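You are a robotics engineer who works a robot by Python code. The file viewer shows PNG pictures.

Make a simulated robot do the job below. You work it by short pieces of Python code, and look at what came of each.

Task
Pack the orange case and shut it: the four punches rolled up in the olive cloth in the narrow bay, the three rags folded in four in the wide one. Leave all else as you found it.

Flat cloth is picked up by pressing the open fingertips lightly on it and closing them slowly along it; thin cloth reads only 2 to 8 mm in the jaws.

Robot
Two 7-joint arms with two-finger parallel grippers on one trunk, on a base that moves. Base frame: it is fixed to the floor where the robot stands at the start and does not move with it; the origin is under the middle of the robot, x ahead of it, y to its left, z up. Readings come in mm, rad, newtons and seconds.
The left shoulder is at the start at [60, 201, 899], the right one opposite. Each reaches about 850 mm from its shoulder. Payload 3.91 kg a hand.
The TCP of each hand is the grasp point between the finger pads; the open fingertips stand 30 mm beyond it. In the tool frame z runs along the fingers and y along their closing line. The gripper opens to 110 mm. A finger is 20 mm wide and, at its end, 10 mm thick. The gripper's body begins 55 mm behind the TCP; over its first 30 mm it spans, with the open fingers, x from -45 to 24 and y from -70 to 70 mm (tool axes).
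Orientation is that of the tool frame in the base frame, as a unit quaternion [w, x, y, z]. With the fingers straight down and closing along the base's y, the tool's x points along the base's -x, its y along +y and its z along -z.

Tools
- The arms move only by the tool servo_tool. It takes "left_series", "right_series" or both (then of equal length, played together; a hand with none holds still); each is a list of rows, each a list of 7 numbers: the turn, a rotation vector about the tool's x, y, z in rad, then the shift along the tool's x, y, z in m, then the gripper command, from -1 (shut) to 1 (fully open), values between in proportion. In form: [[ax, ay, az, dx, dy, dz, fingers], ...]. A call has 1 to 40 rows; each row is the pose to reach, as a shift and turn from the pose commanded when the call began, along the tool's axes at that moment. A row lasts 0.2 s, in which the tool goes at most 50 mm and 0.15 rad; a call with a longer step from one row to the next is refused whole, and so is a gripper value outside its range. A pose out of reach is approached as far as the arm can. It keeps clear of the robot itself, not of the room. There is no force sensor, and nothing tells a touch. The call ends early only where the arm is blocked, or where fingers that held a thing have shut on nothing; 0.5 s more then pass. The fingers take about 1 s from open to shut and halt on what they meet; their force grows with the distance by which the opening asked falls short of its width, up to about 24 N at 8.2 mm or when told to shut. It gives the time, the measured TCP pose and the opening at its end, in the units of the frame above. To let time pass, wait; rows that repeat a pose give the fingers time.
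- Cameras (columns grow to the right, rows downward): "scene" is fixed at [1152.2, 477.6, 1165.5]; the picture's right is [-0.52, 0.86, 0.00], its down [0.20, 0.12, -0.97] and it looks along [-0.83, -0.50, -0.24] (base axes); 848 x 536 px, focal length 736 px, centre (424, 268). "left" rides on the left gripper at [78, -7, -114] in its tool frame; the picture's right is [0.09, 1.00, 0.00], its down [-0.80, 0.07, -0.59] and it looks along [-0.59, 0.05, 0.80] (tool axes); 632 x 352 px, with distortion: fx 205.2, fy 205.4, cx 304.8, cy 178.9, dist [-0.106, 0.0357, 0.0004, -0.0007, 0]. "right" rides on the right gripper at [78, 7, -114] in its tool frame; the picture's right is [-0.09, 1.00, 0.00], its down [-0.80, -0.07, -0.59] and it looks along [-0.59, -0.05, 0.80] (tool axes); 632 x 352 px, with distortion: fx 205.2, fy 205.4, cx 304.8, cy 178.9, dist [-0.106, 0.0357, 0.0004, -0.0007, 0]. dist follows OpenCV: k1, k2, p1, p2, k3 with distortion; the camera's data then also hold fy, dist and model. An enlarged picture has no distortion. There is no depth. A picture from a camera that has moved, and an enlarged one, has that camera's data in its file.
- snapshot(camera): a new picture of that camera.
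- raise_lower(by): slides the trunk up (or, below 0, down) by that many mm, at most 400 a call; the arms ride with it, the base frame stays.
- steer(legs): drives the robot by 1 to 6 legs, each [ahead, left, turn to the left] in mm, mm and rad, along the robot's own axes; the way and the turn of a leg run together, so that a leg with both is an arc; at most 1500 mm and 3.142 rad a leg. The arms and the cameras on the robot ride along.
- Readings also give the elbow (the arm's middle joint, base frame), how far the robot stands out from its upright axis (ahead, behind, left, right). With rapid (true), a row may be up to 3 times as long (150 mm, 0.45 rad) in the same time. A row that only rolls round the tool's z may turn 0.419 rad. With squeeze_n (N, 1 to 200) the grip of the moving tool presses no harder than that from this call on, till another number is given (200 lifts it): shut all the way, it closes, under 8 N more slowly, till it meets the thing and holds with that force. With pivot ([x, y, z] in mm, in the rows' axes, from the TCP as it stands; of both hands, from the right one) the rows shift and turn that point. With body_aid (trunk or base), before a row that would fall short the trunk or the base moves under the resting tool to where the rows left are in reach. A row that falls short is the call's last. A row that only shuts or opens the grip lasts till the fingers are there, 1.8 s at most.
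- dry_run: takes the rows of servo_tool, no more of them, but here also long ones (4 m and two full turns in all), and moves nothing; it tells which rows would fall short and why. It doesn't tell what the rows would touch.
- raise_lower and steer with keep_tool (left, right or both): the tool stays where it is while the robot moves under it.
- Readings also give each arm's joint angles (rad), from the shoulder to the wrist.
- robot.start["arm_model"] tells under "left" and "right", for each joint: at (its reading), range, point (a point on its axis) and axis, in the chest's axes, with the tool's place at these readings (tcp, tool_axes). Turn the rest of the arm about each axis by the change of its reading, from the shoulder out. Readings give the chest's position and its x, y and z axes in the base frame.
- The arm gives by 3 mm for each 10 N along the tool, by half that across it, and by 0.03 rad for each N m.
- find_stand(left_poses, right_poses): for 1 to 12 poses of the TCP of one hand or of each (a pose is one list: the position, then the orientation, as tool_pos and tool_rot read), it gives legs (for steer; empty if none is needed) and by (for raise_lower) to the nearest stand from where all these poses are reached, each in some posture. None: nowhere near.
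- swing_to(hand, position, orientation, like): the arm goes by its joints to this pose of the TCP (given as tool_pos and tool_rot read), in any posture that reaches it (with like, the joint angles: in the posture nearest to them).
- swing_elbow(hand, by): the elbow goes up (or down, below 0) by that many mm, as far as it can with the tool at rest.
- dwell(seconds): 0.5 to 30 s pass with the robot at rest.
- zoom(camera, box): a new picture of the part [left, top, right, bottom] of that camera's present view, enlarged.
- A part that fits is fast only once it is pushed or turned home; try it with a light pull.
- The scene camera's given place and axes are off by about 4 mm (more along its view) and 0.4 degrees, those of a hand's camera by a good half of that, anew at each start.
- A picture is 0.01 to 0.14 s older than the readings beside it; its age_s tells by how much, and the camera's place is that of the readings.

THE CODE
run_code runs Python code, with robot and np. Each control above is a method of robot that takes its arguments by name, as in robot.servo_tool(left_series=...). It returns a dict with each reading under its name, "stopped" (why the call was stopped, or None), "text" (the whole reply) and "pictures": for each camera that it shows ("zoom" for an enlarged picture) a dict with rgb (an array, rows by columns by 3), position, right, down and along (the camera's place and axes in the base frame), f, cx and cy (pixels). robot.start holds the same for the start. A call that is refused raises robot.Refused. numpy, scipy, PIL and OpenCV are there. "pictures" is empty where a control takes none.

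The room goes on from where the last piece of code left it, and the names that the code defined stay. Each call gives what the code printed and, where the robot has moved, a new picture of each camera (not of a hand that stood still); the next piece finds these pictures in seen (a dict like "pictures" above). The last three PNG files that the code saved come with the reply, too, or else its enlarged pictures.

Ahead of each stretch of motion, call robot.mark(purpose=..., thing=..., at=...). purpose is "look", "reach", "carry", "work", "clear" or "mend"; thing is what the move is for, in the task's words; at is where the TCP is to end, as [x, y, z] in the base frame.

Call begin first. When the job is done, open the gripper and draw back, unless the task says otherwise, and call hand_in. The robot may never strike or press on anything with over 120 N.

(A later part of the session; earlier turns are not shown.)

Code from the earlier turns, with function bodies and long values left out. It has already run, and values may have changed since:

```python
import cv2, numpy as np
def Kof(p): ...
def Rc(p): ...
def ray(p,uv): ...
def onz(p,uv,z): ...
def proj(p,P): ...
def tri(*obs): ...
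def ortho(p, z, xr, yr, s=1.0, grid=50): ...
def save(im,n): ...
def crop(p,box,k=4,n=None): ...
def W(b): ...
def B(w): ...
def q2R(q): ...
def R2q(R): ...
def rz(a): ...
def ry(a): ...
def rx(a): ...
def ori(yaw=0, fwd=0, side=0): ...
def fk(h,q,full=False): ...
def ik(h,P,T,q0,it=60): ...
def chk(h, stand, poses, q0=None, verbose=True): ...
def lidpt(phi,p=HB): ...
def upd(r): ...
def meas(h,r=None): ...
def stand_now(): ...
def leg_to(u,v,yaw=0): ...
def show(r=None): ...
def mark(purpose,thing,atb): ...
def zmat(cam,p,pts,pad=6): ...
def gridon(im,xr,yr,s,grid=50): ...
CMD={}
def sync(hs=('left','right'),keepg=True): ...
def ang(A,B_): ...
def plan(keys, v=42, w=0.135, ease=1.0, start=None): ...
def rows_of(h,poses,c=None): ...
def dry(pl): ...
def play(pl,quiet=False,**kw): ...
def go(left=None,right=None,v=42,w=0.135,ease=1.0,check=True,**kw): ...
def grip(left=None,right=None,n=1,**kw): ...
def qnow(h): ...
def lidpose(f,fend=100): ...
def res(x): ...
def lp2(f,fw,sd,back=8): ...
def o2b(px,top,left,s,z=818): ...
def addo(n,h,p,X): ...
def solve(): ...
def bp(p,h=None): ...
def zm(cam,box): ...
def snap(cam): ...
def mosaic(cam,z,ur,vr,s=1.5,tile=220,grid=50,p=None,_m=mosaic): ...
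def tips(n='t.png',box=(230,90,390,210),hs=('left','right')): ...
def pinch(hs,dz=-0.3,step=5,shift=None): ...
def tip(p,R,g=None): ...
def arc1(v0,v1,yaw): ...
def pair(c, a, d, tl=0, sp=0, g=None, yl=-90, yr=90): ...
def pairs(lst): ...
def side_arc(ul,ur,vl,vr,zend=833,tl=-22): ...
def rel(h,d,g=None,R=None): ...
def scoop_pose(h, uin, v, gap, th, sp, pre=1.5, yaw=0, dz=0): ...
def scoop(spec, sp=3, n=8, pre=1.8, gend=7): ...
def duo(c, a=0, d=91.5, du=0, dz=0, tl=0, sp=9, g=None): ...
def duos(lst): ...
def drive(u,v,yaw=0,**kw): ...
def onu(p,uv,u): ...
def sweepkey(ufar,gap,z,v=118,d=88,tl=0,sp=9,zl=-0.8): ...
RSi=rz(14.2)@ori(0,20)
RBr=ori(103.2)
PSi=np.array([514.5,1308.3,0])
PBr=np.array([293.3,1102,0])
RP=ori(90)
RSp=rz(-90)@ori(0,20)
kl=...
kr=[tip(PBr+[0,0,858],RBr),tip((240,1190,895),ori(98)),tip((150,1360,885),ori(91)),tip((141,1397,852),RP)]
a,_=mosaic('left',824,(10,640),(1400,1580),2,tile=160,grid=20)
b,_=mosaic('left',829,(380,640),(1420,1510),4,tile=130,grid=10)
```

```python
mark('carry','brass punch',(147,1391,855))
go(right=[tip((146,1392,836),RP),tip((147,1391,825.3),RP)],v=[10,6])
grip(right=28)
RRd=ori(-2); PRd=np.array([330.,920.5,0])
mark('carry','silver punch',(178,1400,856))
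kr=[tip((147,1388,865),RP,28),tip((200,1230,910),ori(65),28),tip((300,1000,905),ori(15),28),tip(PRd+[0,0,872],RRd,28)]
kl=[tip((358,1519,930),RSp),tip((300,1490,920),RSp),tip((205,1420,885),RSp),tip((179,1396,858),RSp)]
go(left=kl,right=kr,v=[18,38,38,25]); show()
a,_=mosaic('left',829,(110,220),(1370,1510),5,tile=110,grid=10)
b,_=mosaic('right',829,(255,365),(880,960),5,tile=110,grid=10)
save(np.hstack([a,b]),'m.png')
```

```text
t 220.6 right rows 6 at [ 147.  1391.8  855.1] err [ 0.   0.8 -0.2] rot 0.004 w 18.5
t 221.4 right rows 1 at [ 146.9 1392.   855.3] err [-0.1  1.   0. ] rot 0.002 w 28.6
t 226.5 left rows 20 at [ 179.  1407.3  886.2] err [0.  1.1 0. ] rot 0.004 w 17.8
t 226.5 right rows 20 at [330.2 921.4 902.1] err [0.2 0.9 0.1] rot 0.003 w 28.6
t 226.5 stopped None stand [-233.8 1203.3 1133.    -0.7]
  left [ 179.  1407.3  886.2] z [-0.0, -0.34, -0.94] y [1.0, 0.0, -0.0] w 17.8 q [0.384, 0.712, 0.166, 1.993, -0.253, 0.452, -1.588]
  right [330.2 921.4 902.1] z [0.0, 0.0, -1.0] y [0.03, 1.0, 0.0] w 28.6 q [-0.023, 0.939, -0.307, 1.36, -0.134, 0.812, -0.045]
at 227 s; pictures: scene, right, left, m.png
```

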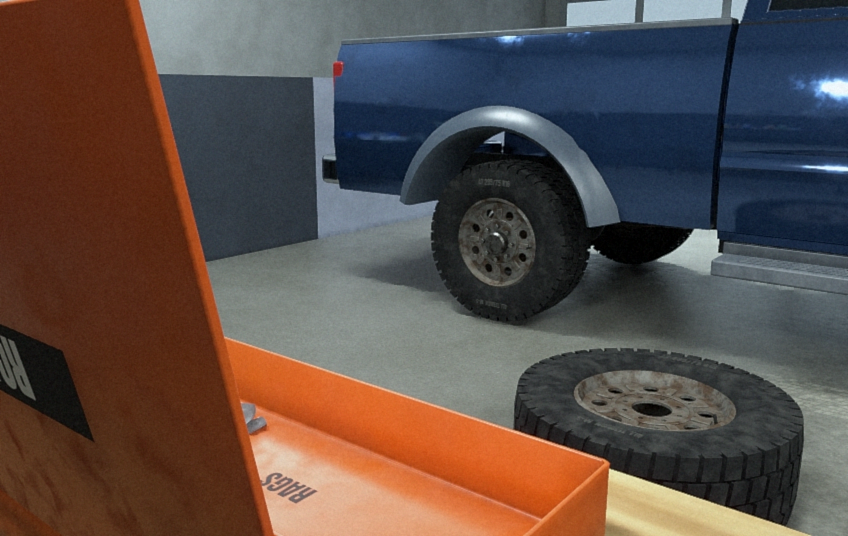

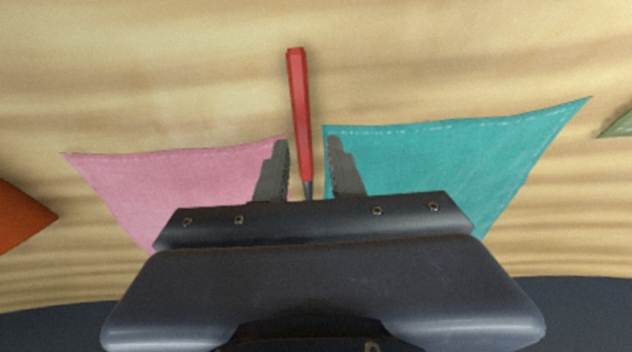

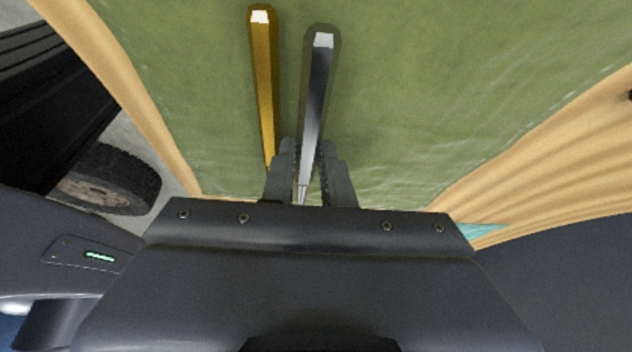

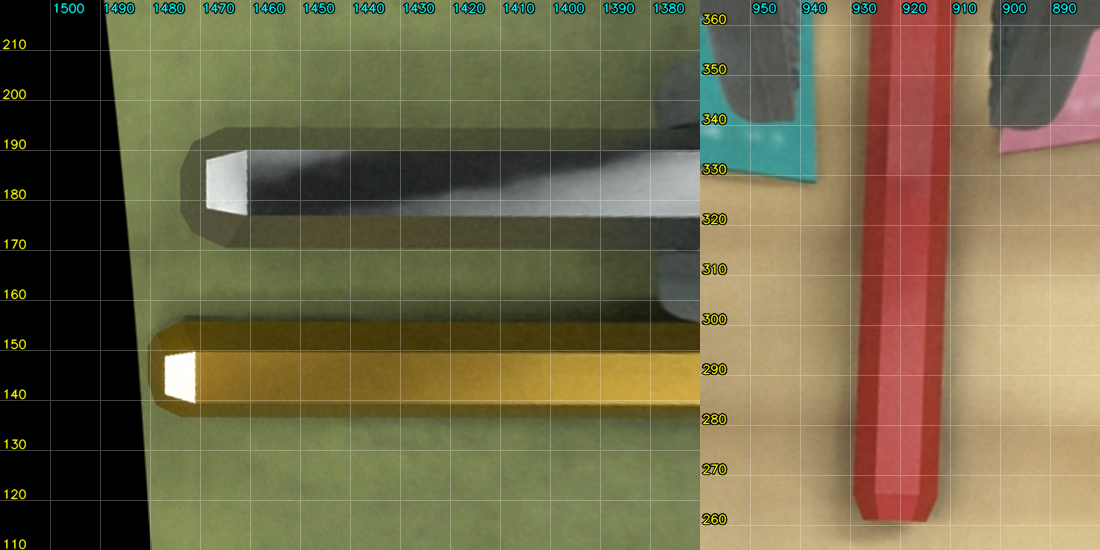

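```python
PRd=np.array([330.,918,0])
go(left=[tip((177.3,1396,840),RSp),tip((177,1396,826.9),RSp)],right=[tip(PRd+[0,0,842],RRd,26),tip(PRd+[0,0,825],RRd,26)],v=[14,6])
grip(left=23,right=0)
RBk=rz(1)@ori(0,20); PBk=np.array([489.,1462.5,0])
mark('carry','red punch',(162,1400,866))
kl=[tip((177.5,1398,858),RSp,23),tip((260,1440,905),rz(-62)@ori(0,20),30),tip((420,1462,900),rz(-14)@ori(0,20),36),tip(PBk+[-8,0,872],RBk,36)]
kr=[tip(PRd+[0,0,856],RRd),tip((290,1030,895),ori(-25)),tip((190,1290,895),ori(-75)),tip((162,1400,866),ori(-90))]
go(left=kl,right=kr,v=[14,36,36,25]); show()
a,_=mosaic('left',829,(410,560),(1420,1500),5,tile=110,grid=10)
b,_=mosaic('right',831,(90,240),(1350,1500),5,tile=110,grid=10)
save(np.hstack([a,b]),'m.png')
```

```text
t 228.2 left rows 7 at [ 176.6 1407.4  855.2] err [-0.4  1.2  0.1] rot 0.003 w 17.8
t 228.2 right rows 7 at [330.7 919.3 855.3] err [0.7 1.3 0.3] rot 0.004 w 25.4
t 229.1 left rows 1 at [ 176.7 1406.8  855.6] err [-0.3  0.6  0.5] rot 0.004 w 22.8
t 229.1 right rows 1 at [331.  918.5 855.6] err [1.  0.5 0.6] rot 0.003 w 16.3
t 234.4 left rows 21 at [ 471.1 1463.   900.8] err [0.3 0.7 0.6] rot 0.003 w 35.3
t 234.4 right rows 21 at [ 162.  1399.7  896.2] err [ 0.  -0.3  0.2] rot 0.006 w 16.3
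t 234.4 stopped None stand [-233.8 1203.3 1133.5   -0.7]
  left [ 471.1 1463.   900.8] z [0.34, 0.0, -0.94] y [-0.02, 1.0, -0.0] w 35.3 q [-0.065, 1.148, -0.414, 1.012, 0.089, 0.63, -0.134]
  right [ 162.  1399.7  896.2] z [-0.0, -0.01, -1.0] y [1.0, 0.0, -0.0] w 16.3 q [-1.192, 1.379, -0.59, 1.307, 0.497, 0.887, 2.136]
at 234 s; pictures: scene, right, left, m.png
```

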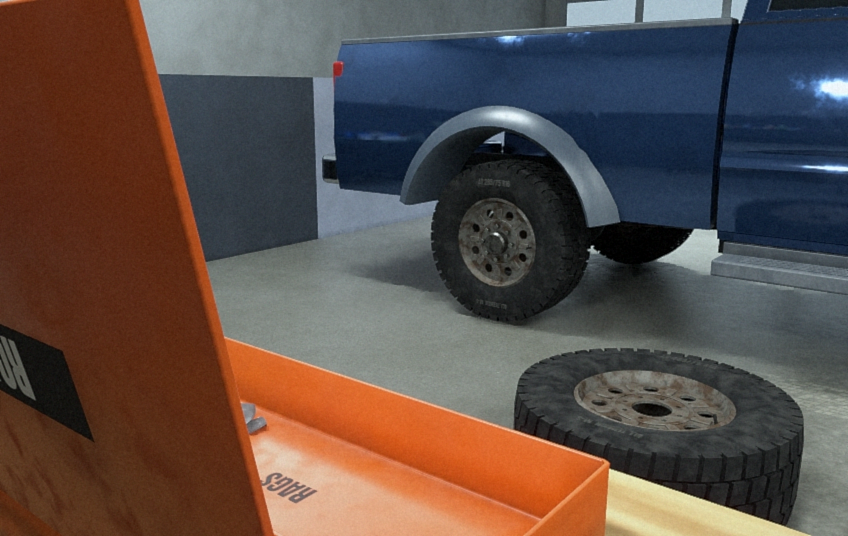

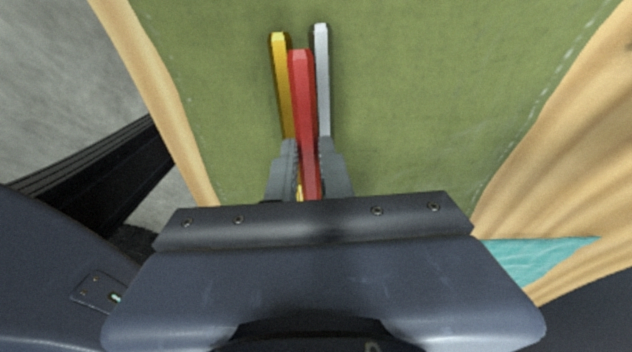

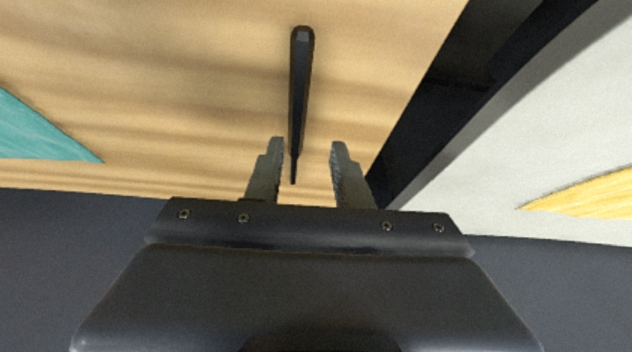

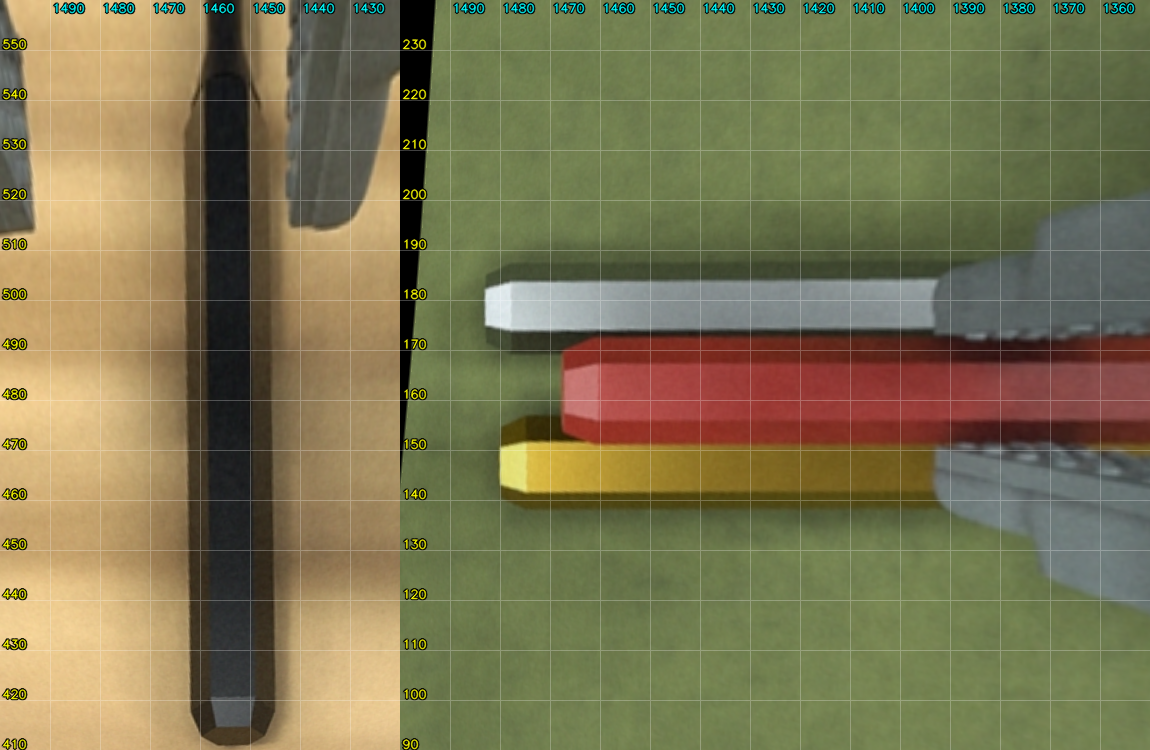

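```python
RBk=rz(0.5)@ori(0,20); PBk=np.array([489.,1454,0])
go(left=[tip(PBk+[-2,0,843],RBk,32),tip(PBk+[0,0,825],RBk,32)],right=[tip((162.3,1409,851),ori(-90)),tip((162.3,1409,839.6),ori(-90))],v=[14,6])
grip(left=0,right=23)
mark('carry','black punch',(172,1408,880))
kl=[tip(PBk+[-3,0,858],RBk),tip((440,1475,900),rz(-15)@ori(0,20)),tip((330,1490,910),rz(-62)@ori(0,20)),tip((215,1430,895),RSp),tip((177,1403,872),RSp)]
kr=[tip((162.3,1407,872),ori(-90),24),tip((150,1310,915),ori(-60),26),tip((130,1230,930),ori(-15),26),tip((105,1190,930),ori(35),28),tip((95,1185,925),ori(55),28)]
go(left=kl,right=kr,v=[14,34,36,32,22]); show()
a,_=mosaic('left',835,(110,230),(1350,1510),5,tile=110,grid=10); save(a,'m.png')
tips(box=(230,0,390,180),hs=('left',))
```

```text
t 236.4 left rows 8 at [ 478.6 1454.6  853.6] err [-0.2  0.7  0.4] rot 0.003 w 32.3
t 236.4 right rows 8 at [ 162.6 1409.6  869.3] err [ 0.3  0.6 -0.3] rot 0.006 w 16.3
t 237.5 left rows 1 at [ 478.3 1454.4  853.3] err [-0.5  0.5  0.1] rot 0.005 w 16.3
t 237.5 right rows 1 at [ 161.9 1409.4  869.8] err [-0.4  0.4  0.2] rot 0.006 w 23.3
t 242.5 left rows 24 at [ 176.8 1414.1  900.5] err [-0.2  0.8  0.3] rot 0.003 w 16.3
t 242.5 right rows 24 at [  94.7 1185.2  955. ] err [-0.3  0.2  0. ] rot 0.004 w 26.3
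t 242.5 stopped None stand [-233.7 1203.3 1133.3   -0.7]
  left [ 176.8 1414.1  900.5] z [-0.0, -0.34, -0.94] y [1.0, 0.0, -0.0] w 16.3 q [0.454, 0.674, 0.244, 2.0, -0.319, 0.499, -1.536]
  right [  94.7 1185.2  955. ] z [-0.0, -0.0, -1.0] y [-0.82, 0.57, -0.0] w 26.3 q [-0.707, 0.707, -0.117, 2.112, -0.398, 0.569, -0.002]
at 243 s; pictures: scene, right, left, m.png, t.png
```

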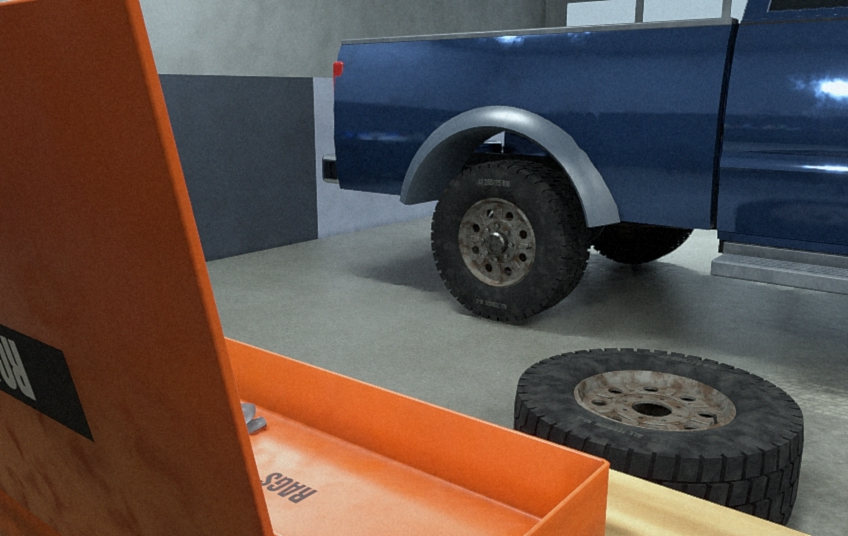

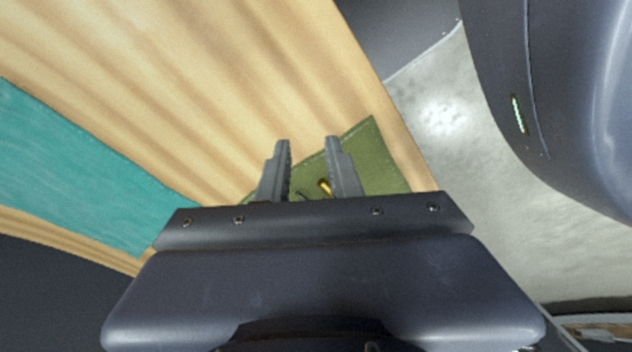

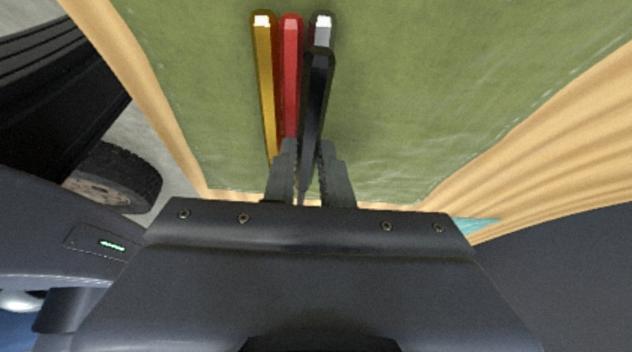

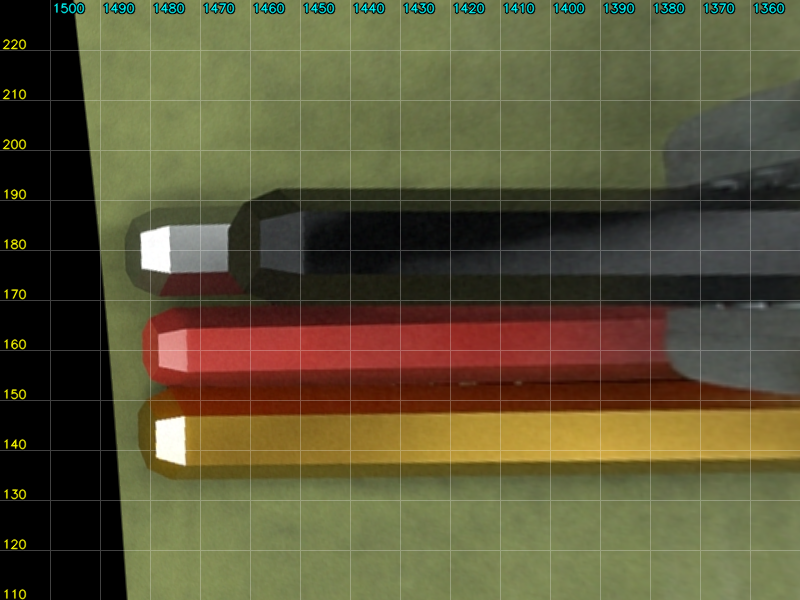

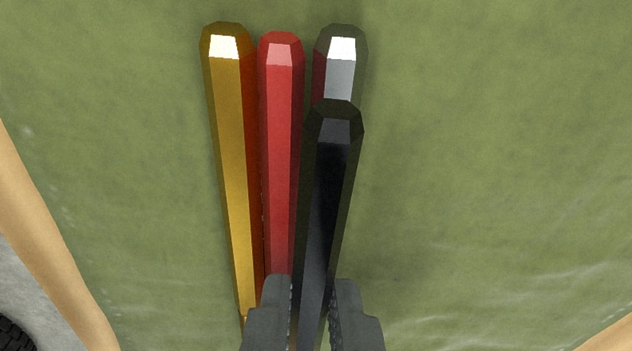

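```python
Rb=rz(0.7)@RSp
go(left=[tip((162,1403,856),Rb),tip((160.4,1403,848),Rb),tip((160.4,1403,842),Rb)],v=[10,6,4])
grip(left=26)
mark('reach','olive cloth',(58,1380,850))
kl=[tip((160.4,1406,872),Rb,27),tip((120,1455,890),ori(-90,0,-10),28),tip((66,1500,872),ori(-90),28)]
kr=[tip((85,1200,915),ori(65),28),tip((70,1235,895),ori(80),28),tip((60,1258,872),ori(90),28)]
go(left=kl,right=kr,v=[14,28,25]); show()
a,_=mosaic('left',824,(10,230),(1400,1560),4,tile=110,grid=10)
b,_=mosaic('right',824,(10,230),(1200,1360),4,tile=110,grid=10)
save(np.hstack([a,b]),'m.png')
```

```text
t 244.4 left rows 8 at [ 159.6 1414.6  870.9] err [-0.7  1.3  0.7] rot 0.004 w 16.3
t 245.2 left rows 1 at [ 159.6 1414.8  871. ] err [-0.6  1.5  0.8] rot 0.004 w 26.3
t 247.8 left rows 10 at [  65.8 1501.6  902.9] err [-0.2  1.6  0.9] rot 0.006 w 26.3
t 247.8 right rows 10 at [  59.9 1258.2  901.7] err [-0.1  0.2 -0.3] rot 0.003 w 26.3
t 247.8 stopped None stand [-233.8 1203.3 1133.3   -0.7]
  left [  65.8 1501.6  902.9] z [-0.0, -0.01, -1.0] y [1.0, -0.0, -0.0] w 26.3 q [0.187, 0.461, -0.253, 2.354, -0.81, 0.284, -1.19]
  right [  59.9 1258.2  901.7] z [0.0, 0.0, -1.0] y [-1.0, -0.0, -0.0] w 26.3 q [-0.789, 0.951, 0.01, 2.037, -0.581, 0.473, -0.229]
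at 248 s; pictures: scene, right, left, m.png
```

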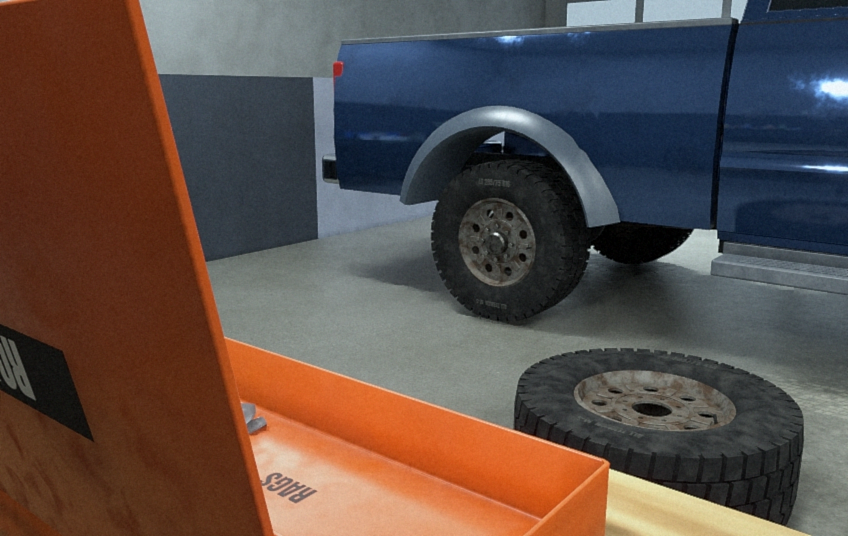

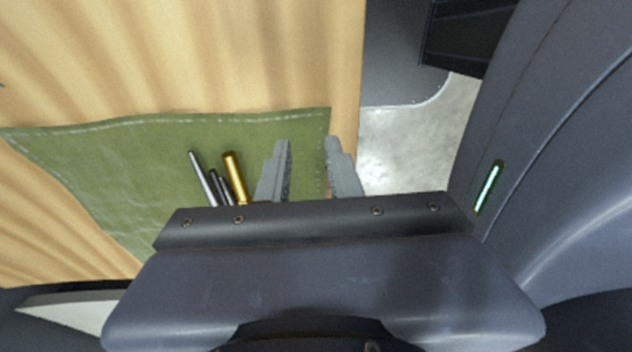

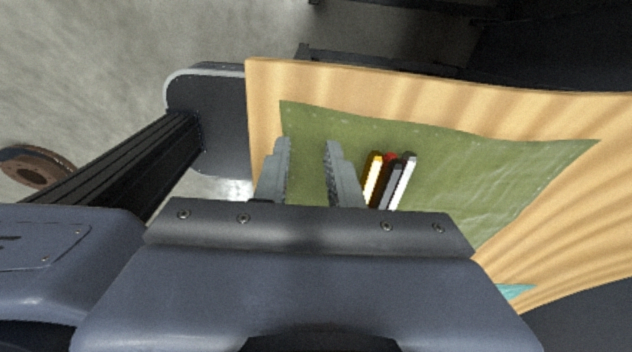

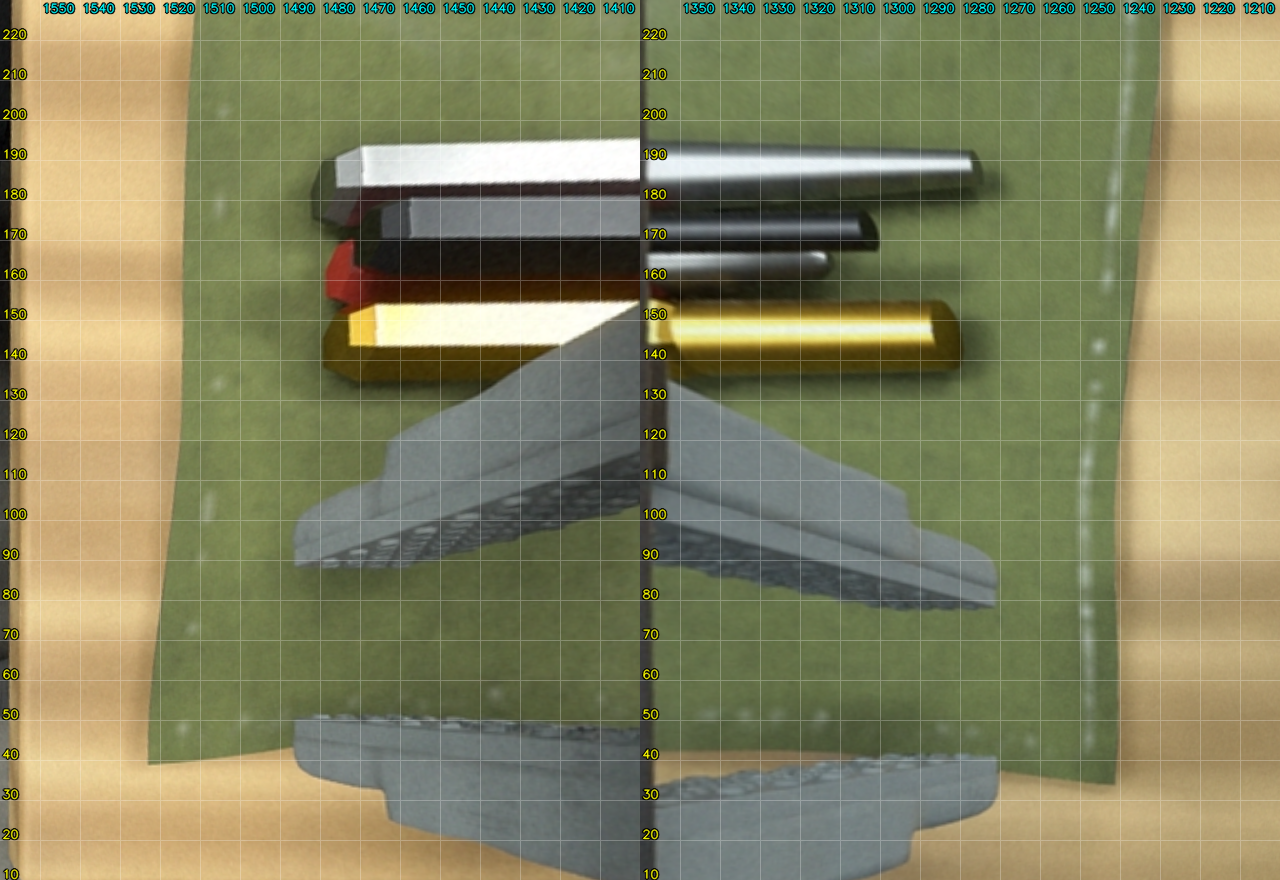

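```python
go(left=[((60,1505.5,864),ori(-90),26),((60,1505.5,848.6),ori(-90),26)],right=[((55,1257,864),ori(90),26),((55,1257,849.6),ori(90),26)],v=[16,6])
tips('t0.png',box=(260,105,360,175))
mark('work','olive cloth',(68,1381,850))
def pinch2(hs,sh,step=7):
    pl={}; n=int(np.ceil((max(CMD[h][2] for h in hs)-12)/step))
    for h in hs:
        P,R,g=CMD[h]; s_=np.array(sh[h] if isinstance(sh,dict) else sh,float); gs=np.linspace(g,4,n+2)[1:]
        pl[h]=[(P+s_*(i+1)/(n+1),R,gs[i] if i<n else 0.) for i in range(n+1)]
        pl[h]+=[pl[h][-1]]*2
    return play(pl)
pinch2(('left','right'),(10,0,0),step=4)
tips(box=(260,105,360,175))
```

```text
t 249.7 left rows 8 at [  59.4 1506.8  851.5] err [-0.6  1.3  2.9] rot 0.004 w 26.3
t 249.7 right rows 8 at [  55.  1257.4  852. ] err [0.  0.4 2.4] rot 0.007 w 26.3
t 251.6 left rows 7 at [  69.  1506.4  851.5] err [-1.   0.9  2.9] rot 0.002 w 2.3
t 251.6 right rows 7 at [  65.1 1257.5  852.1] err [0.1 0.5 2.5] rot 0.004 w 2.9
at 252 s; pictures: scene, right, left, t0.png, t.png
```

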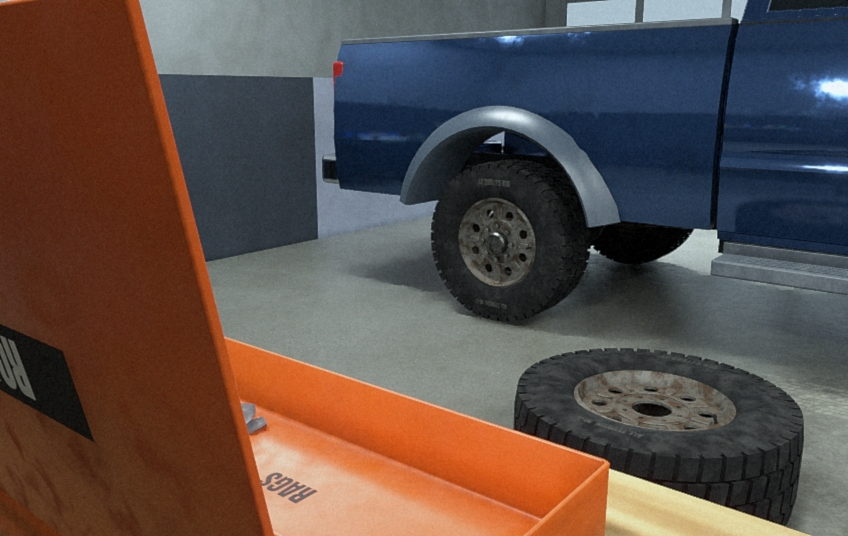

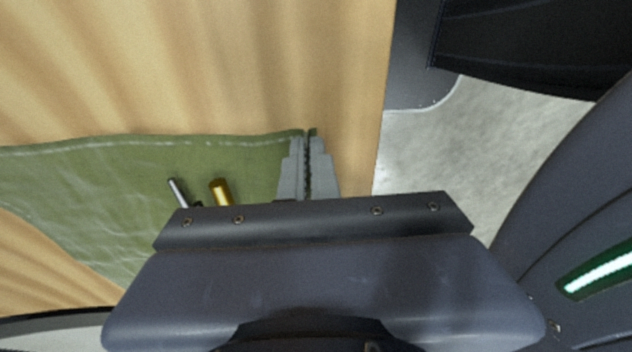

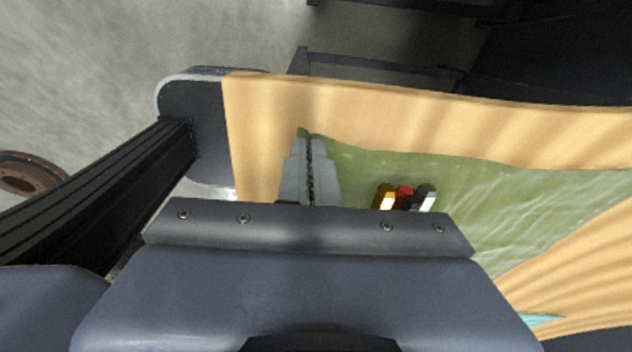

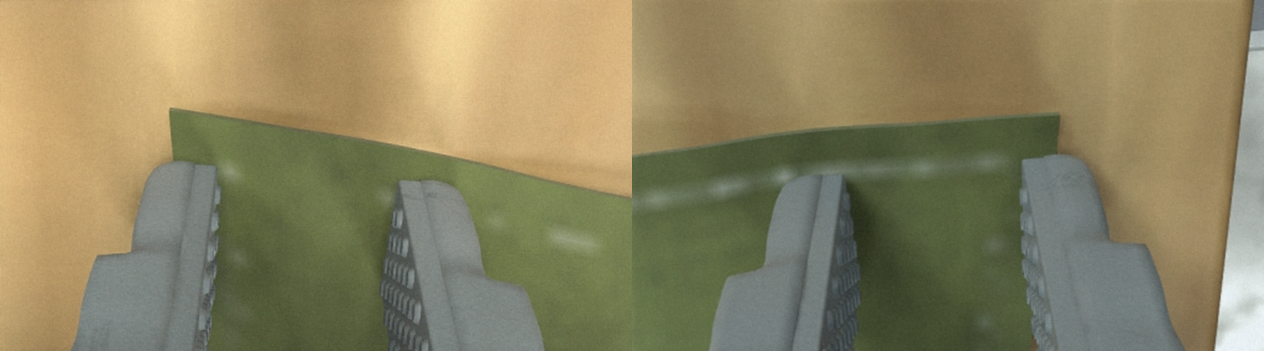

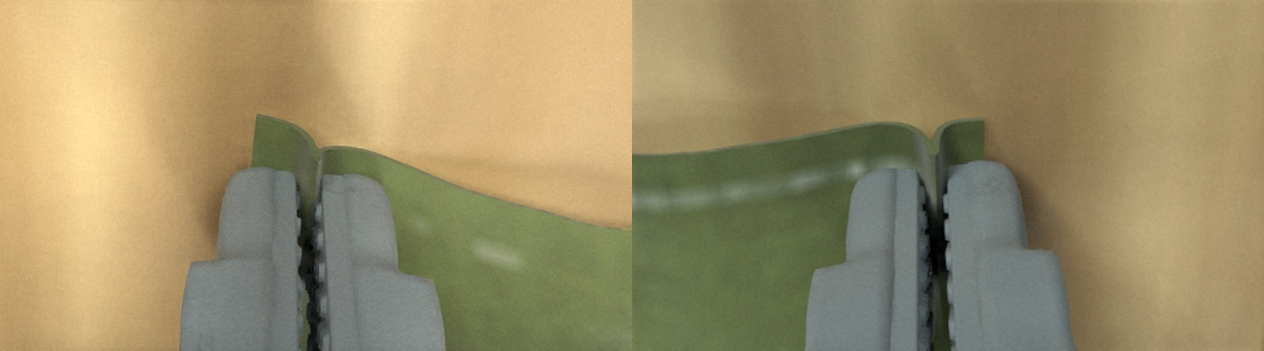

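```python
def flaparc(h,r,v,yaw):
    out=[]
    for a,t in ((165,0),(135,-5),(100,-12),(70,-20),(48,-26)):
        out.append(tip((139+r*np.cos(np.radians(a)),v,823+r*np.sin(np.radians(a))),ori(yaw,t)))
    return out
mark('work','olive cloth',(200,1380,876))
go(left=flaparc('left',66,1504,-90)+[tip((187,1503,851),ori(-90,-30))],right=flaparc('right',70,1256,90)+[tip((190,1255,850),ori(90,-30))],v=[14,18,18,18,14,10])
tips(box=(220,70,400,200))
```

```text
t 255.2 left rows 16 at [ 201.6 1504.1  877.9] err [-0.4  1.1  0.9] rot 0.002 w 2.3
t 255.2 right rows 16 at [ 205.2 1255.6  876.4] err [0.2 0.6 0.4] rot 0.006 w 2.8
at 256 s; pictures: scene, right, left, t.png
```

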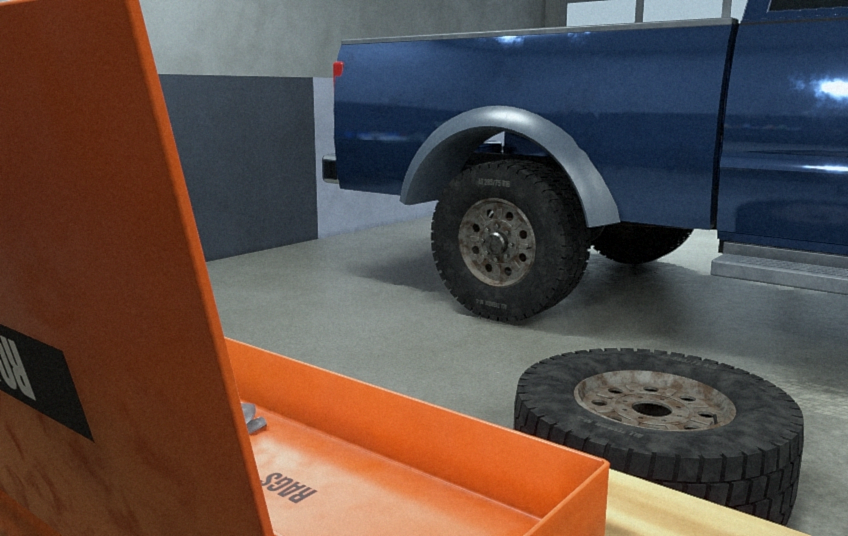

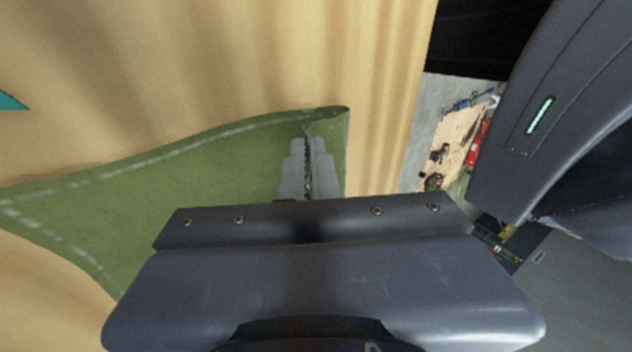

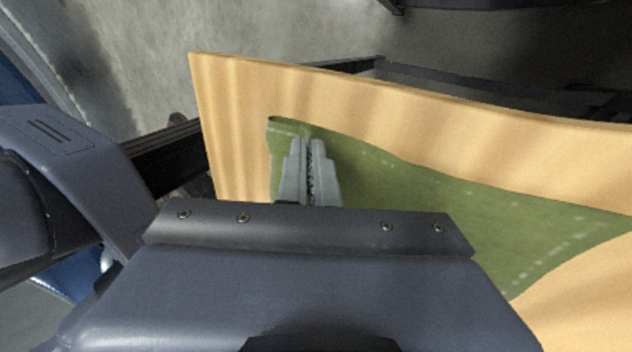

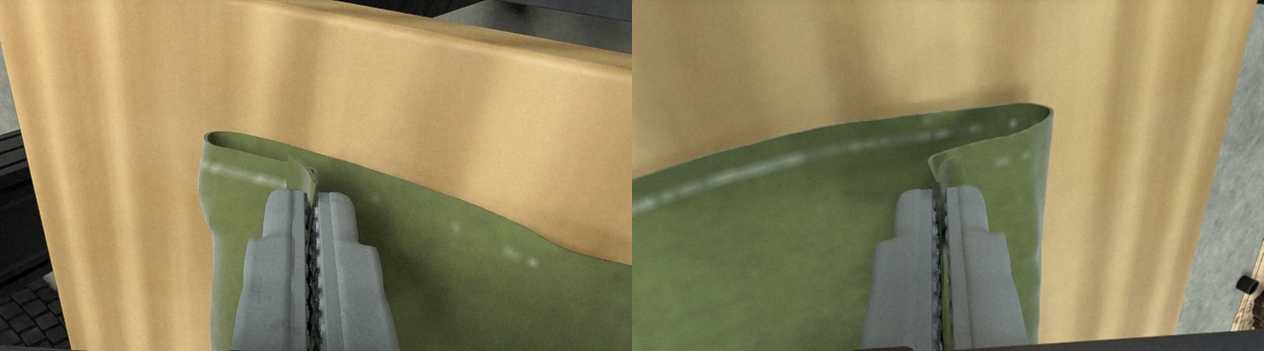

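```python
go(left=[tip((193,1503,843),ori(-90,-32))],right=[tip((196,1255,842),ori(90,-32))],v=5,ease=0.5)
go(left=[rel('left',(1,0,5),26)],right=[rel('right',(1,0,5),26)],v=3,ease=0.3,check=False)
mark('reach','olive cloth',(357,1373,850))
go(left=[rel('left',(24,0,4),28),tip((275,1500,880),ori(-90,-15),28),tip((335,1497,890),ori(-90,-3),26)],right=[rel('right',(24,0,4),28),tip((275,1252,880),ori(90,-15),28),tip((335,1249,890),ori(90,-3),26)],v=[10,25,22])
a,_=mosaic('left',824,(100,420),(1380,1560),3,tile=110,grid=20)
b,_=mosaic('right',824,(100,420),(1200,1380),3,tile=110,grid=20)
save(np.hstack([a,b]),'m.png')
save(np.hstack([zm('left',(100,60,300,210))['rgb'],zm('right',(330,60,530,210))['rgb']]),'t.png')
```

```text
t 259.5 left rows 4 at [ 208.5 1503.8  869.3] err [-0.4  0.8  0.9] rot 0.001 w 2.3
t 259.5 right rows 4 at [ 211.6 1255.8  868. ] err [-0.3  0.8  0.6] rot 0.004 w 2.8
t 260.6 left rows 3 at [ 209.5 1504.6  874.2] err [-0.4  1.6  0.8] rot 0.002 w 26.3
t 260.6 right rows 3 at [ 213.6 1255.2  873.2] err [0.7 0.2 0.8] rot 0.001 w 26.3
t 263.1 left rows 10 at [ 336.2 1497.5  920.4] err [-0.4  0.5  0.4] rot 0.001 w 26.3
t 263.1 right rows 10 at [ 336.5 1249.4  920.2] err [-0.1  0.4  0.2] rot 0.004 w 26.3
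at 263 s; pictures: scene, right, left, m.png, t.png
```

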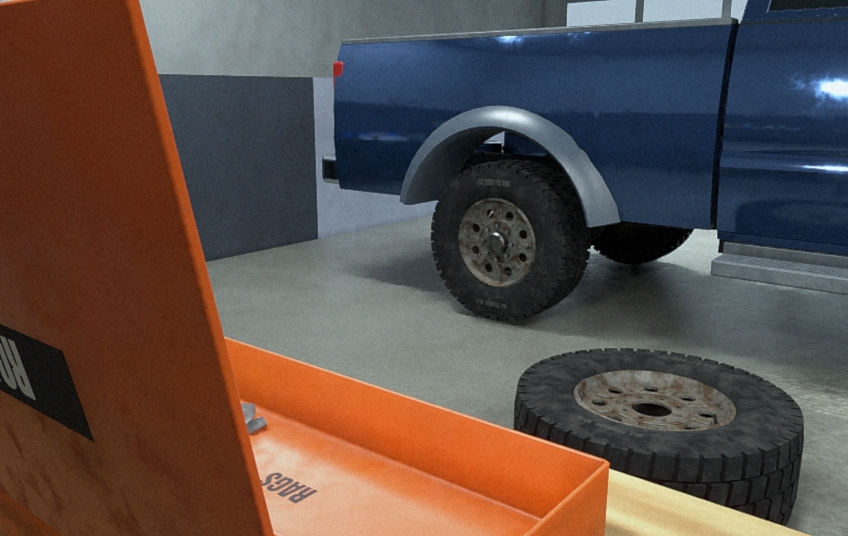

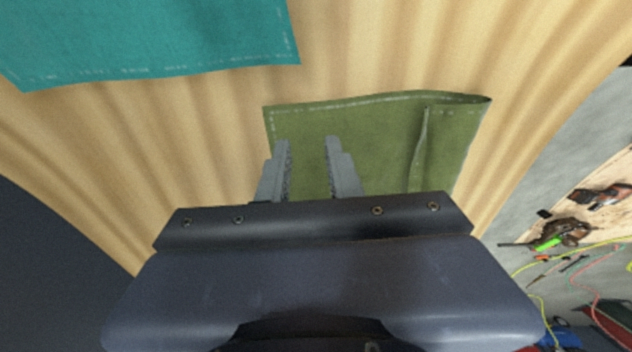

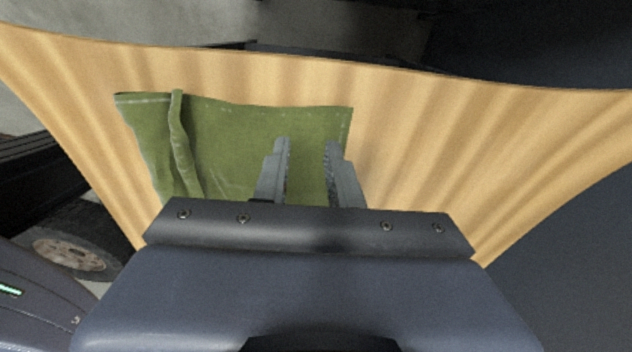

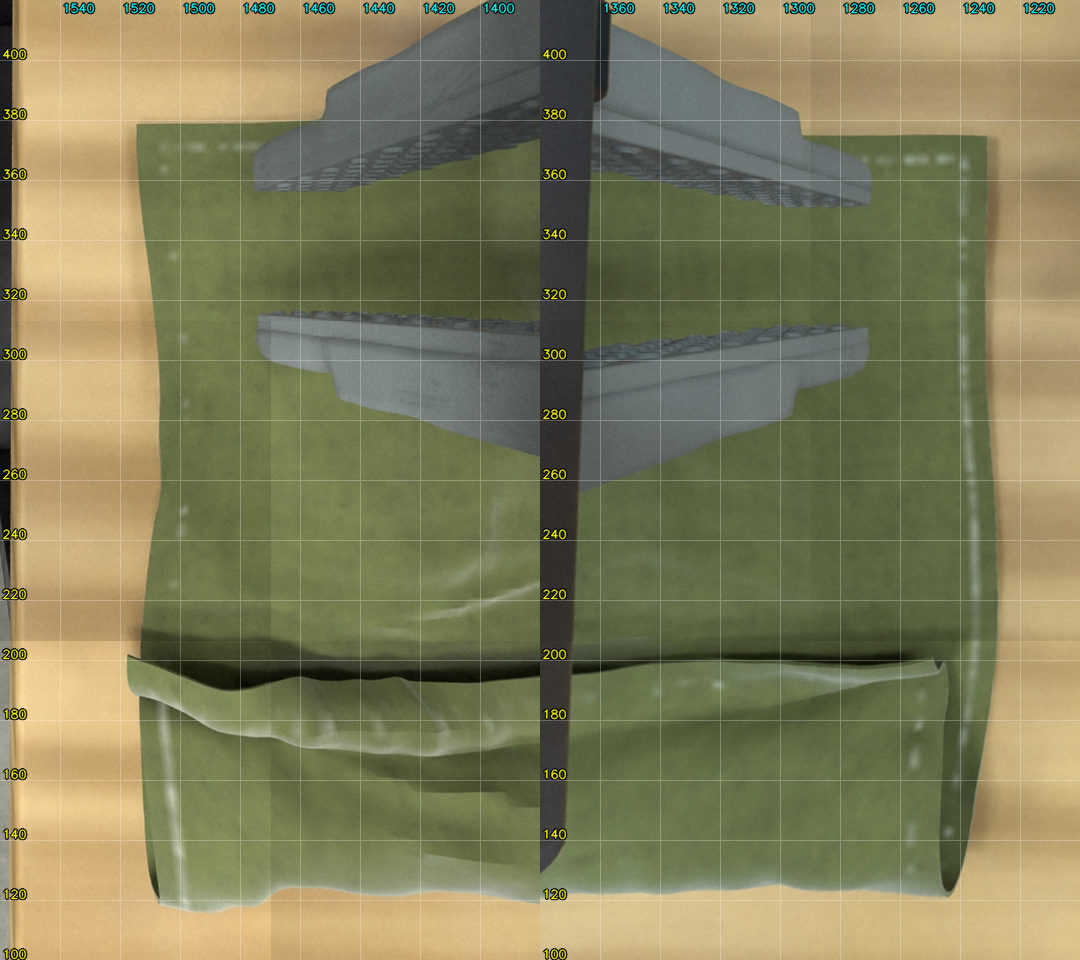

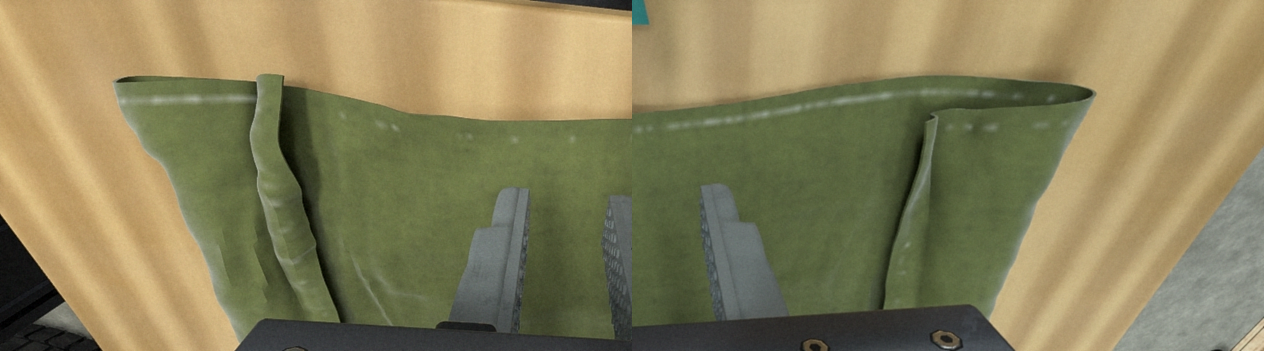

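```python
VA={'left':zm('left',(100,80,230,210)),'right':zm('right',(390,80,520,200))}
mark('reach','olive cloth',(357,1373,850))
r=upd(robot.steer(legs=[leg_to(-312,1350)],keep_tool='both')); sync(); show(); print(r['stopped'])
go(left=[((359.5,1497,885),ori(-90),26),((359.5,1497,864),),((359.5,1497,848.6),)],right=[((355.5,1247,885),ori(90),26),((355.5,1247,864),),((355.5,1247,849.6),)],v=[20,16,6])
tips('t0.png',box=(260,105,360,175))
save(np.hstack([zm('left',(20,80,260,210))['rgb'],zm('right',(380,80,620,210))['rgb']]),'t.png')
```

```text
t 267.1 stopped None stand [-308.2 1358.  1132.7    0.7]
  left [ 336.2 1502.2  920.5] z [-0.05, 0.0, -1.0] y [1.0, 0.01, -0.05] w 26.3 q [-0.054, 1.213, 0.091, 0.84, -0.463, 1.216, -1.279]
  right [ 338.1 1253.8  920.1] z [-0.05, 0.0, -1.0] y [-1.0, -0.01, 0.05] w 26.3 q [-0.105, 1.255, 0.122, 0.801, -0.483, 1.236, -1.223]
None
t 269.1 left rows 9 at [ 359.8 1497.1  851.4] err [0.3 0.1 2.8] rot 0.004 w 26.2
t 269.1 right rows 9 at [ 355.9 1246.8  852.5] err [ 0.4 -0.2  2.9] rot 0.002 w 26.2
at 269 s; pictures: scene, right, left, t0.png, t.png
```

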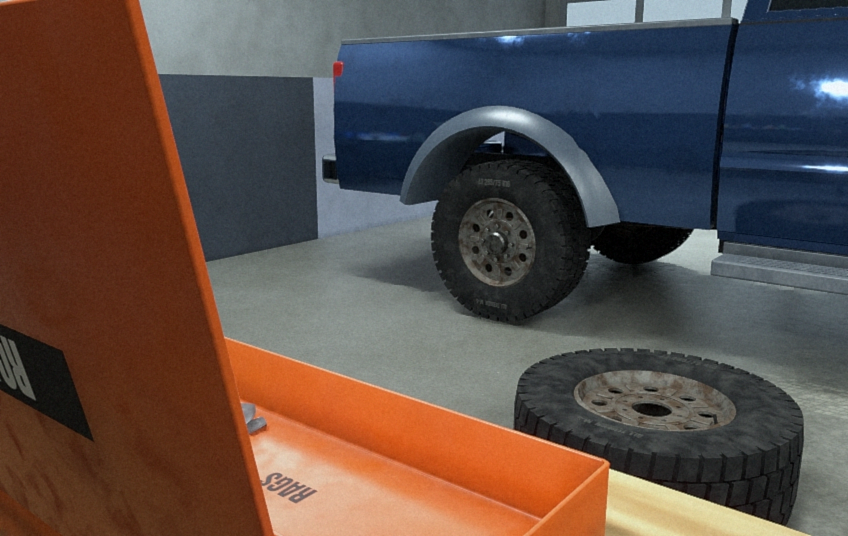

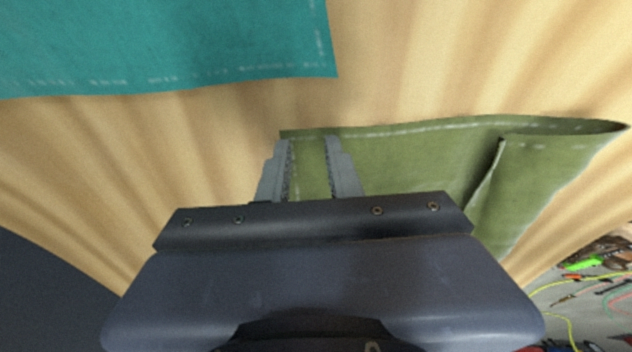

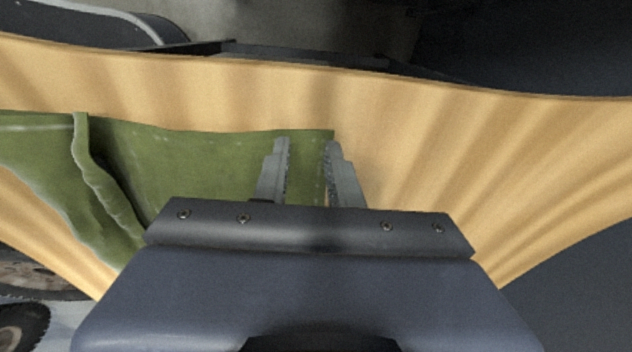

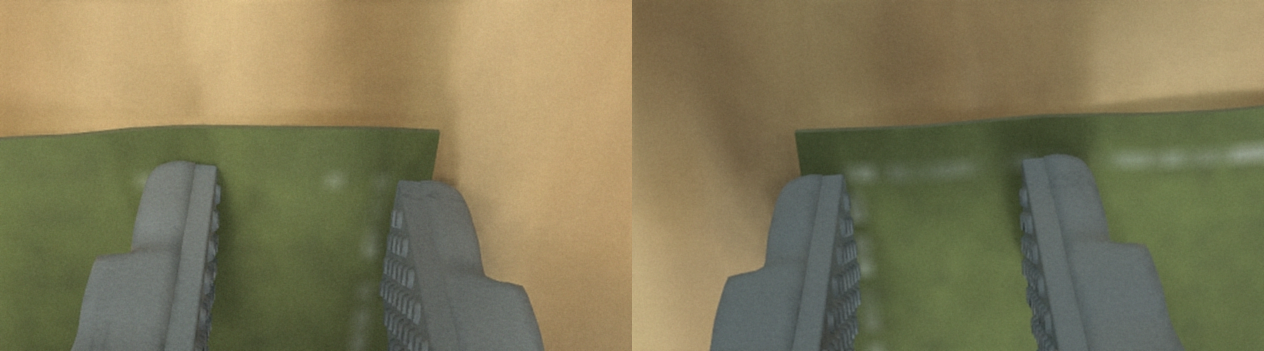

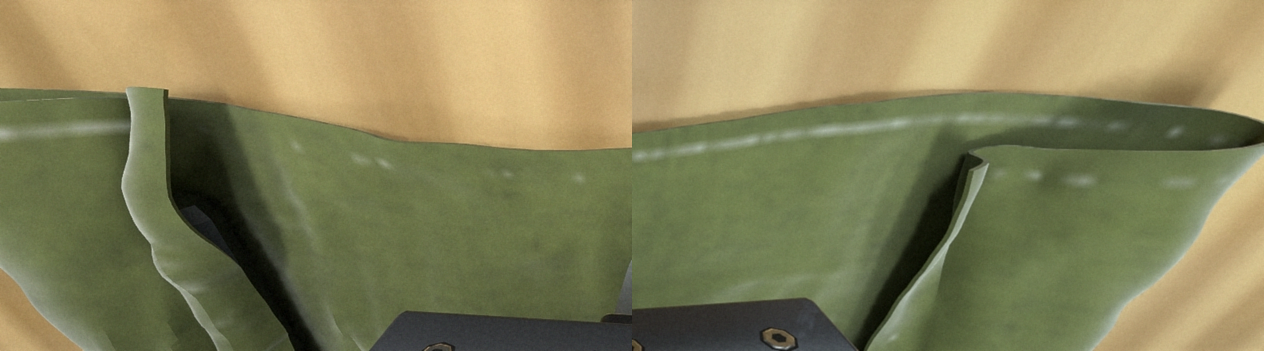

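```python
z=zm('left',(20,80,260,210))
for zz in (823,831,838,846): print(zz,onz(z,[(185,200),(235,258),(280,330)],zz)[:,:2].ravel())
z2=zm('left',(70,135,170,235)); save(np.clip(z2['rgb'].astype(float)*1.8,0,255).astype(np.uint8),'t.png')
save(VA['left']['rgb'],'t1.png')
```

```text
823 [ 180.9 1478.8  185.2 1456.3  185.1 1421.9]
831 [ 190.6 1484.1  194.7 1462.9  194.6 1430.4]
838 [ 199.1 1488.8  203.  1468.6  202.9 1437.8]
846 [ 208.8 1494.1  212.4 1475.2  212.3 1446.4]
at 269 s; pictures: t.png, t1.png
```

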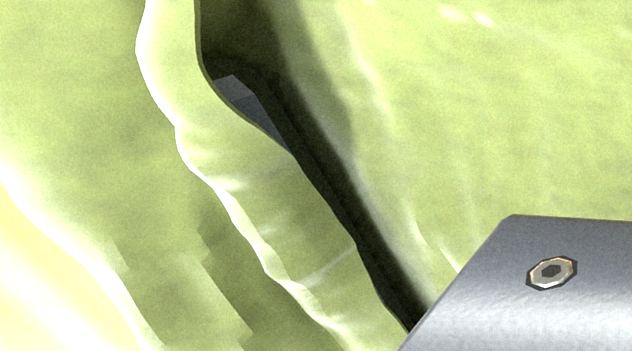

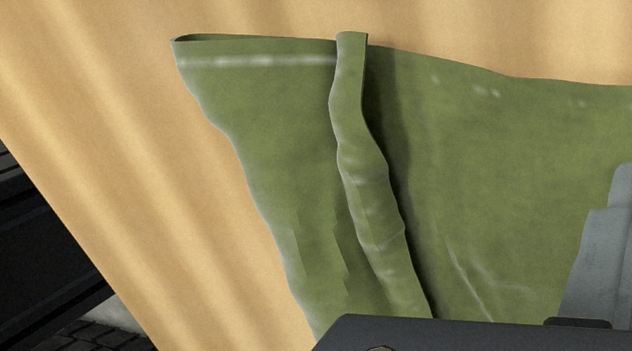

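```python
mark('work','olive cloth',(85,1373,860))
pinch2(('left','right'),(-10,0,0),step=4)
tips('t0.png',box=(260,105,360,175))
def overarc(r,v,yaw):
    out=[tip((203+r*np.cos(np.radians(a)),v,823+r*np.sin(np.radians(a))),ori(yaw,t)) for a,t in ((12,0),(40,3),(70,8),(95,13))]
    out+=[tip((203+(r-17)*np.cos(np.radians(a)),v,842+(r-17)*np.sin(np.radians(a))),ori(yaw,t)) for a,t in ((125,19),(155,24))]
    return out
go(left=overarc(141,1496,-90)+[tip((89,1496,856),ori(-90,27))],right=overarc(137,1249,90)+[tip((93,1249,856),ori(90,27))],v=[16,26,26,26,24,20,14])
tips(box=(200,60,420,200))
a,_=mosaic('left',830,(20,240),(1420,1550),3,tile=110,grid=20)
b,_=mosaic('right',830,(20,240),(1200,1330),3,tile=110,grid=20)
save(np.hstack([a,b]),'m.png')
```

```text
t 270.6 left rows 7 at [ 350.8 1496.9  851.4] err [ 1.3 -0.1  2.8] rot 0.010 w 2.8
t 270.6 right rows 7 at [ 346.9 1247.2  852.5] err [1.4 0.2 2.9] rot 0.012 w 2.8
t 276.5 left rows 22 at [  75.2 1496.7  882. ] err [-0.2  0.7 -0.7] rot 0.003 w 2.6
t 276.5 right rows 22 at [  79.6 1249.5  883. ] err [0.2 0.5 0.3] rot 0.007 w 2.8
at 277 s; pictures: scene, right, left, t0.png, t.png, m.png
```

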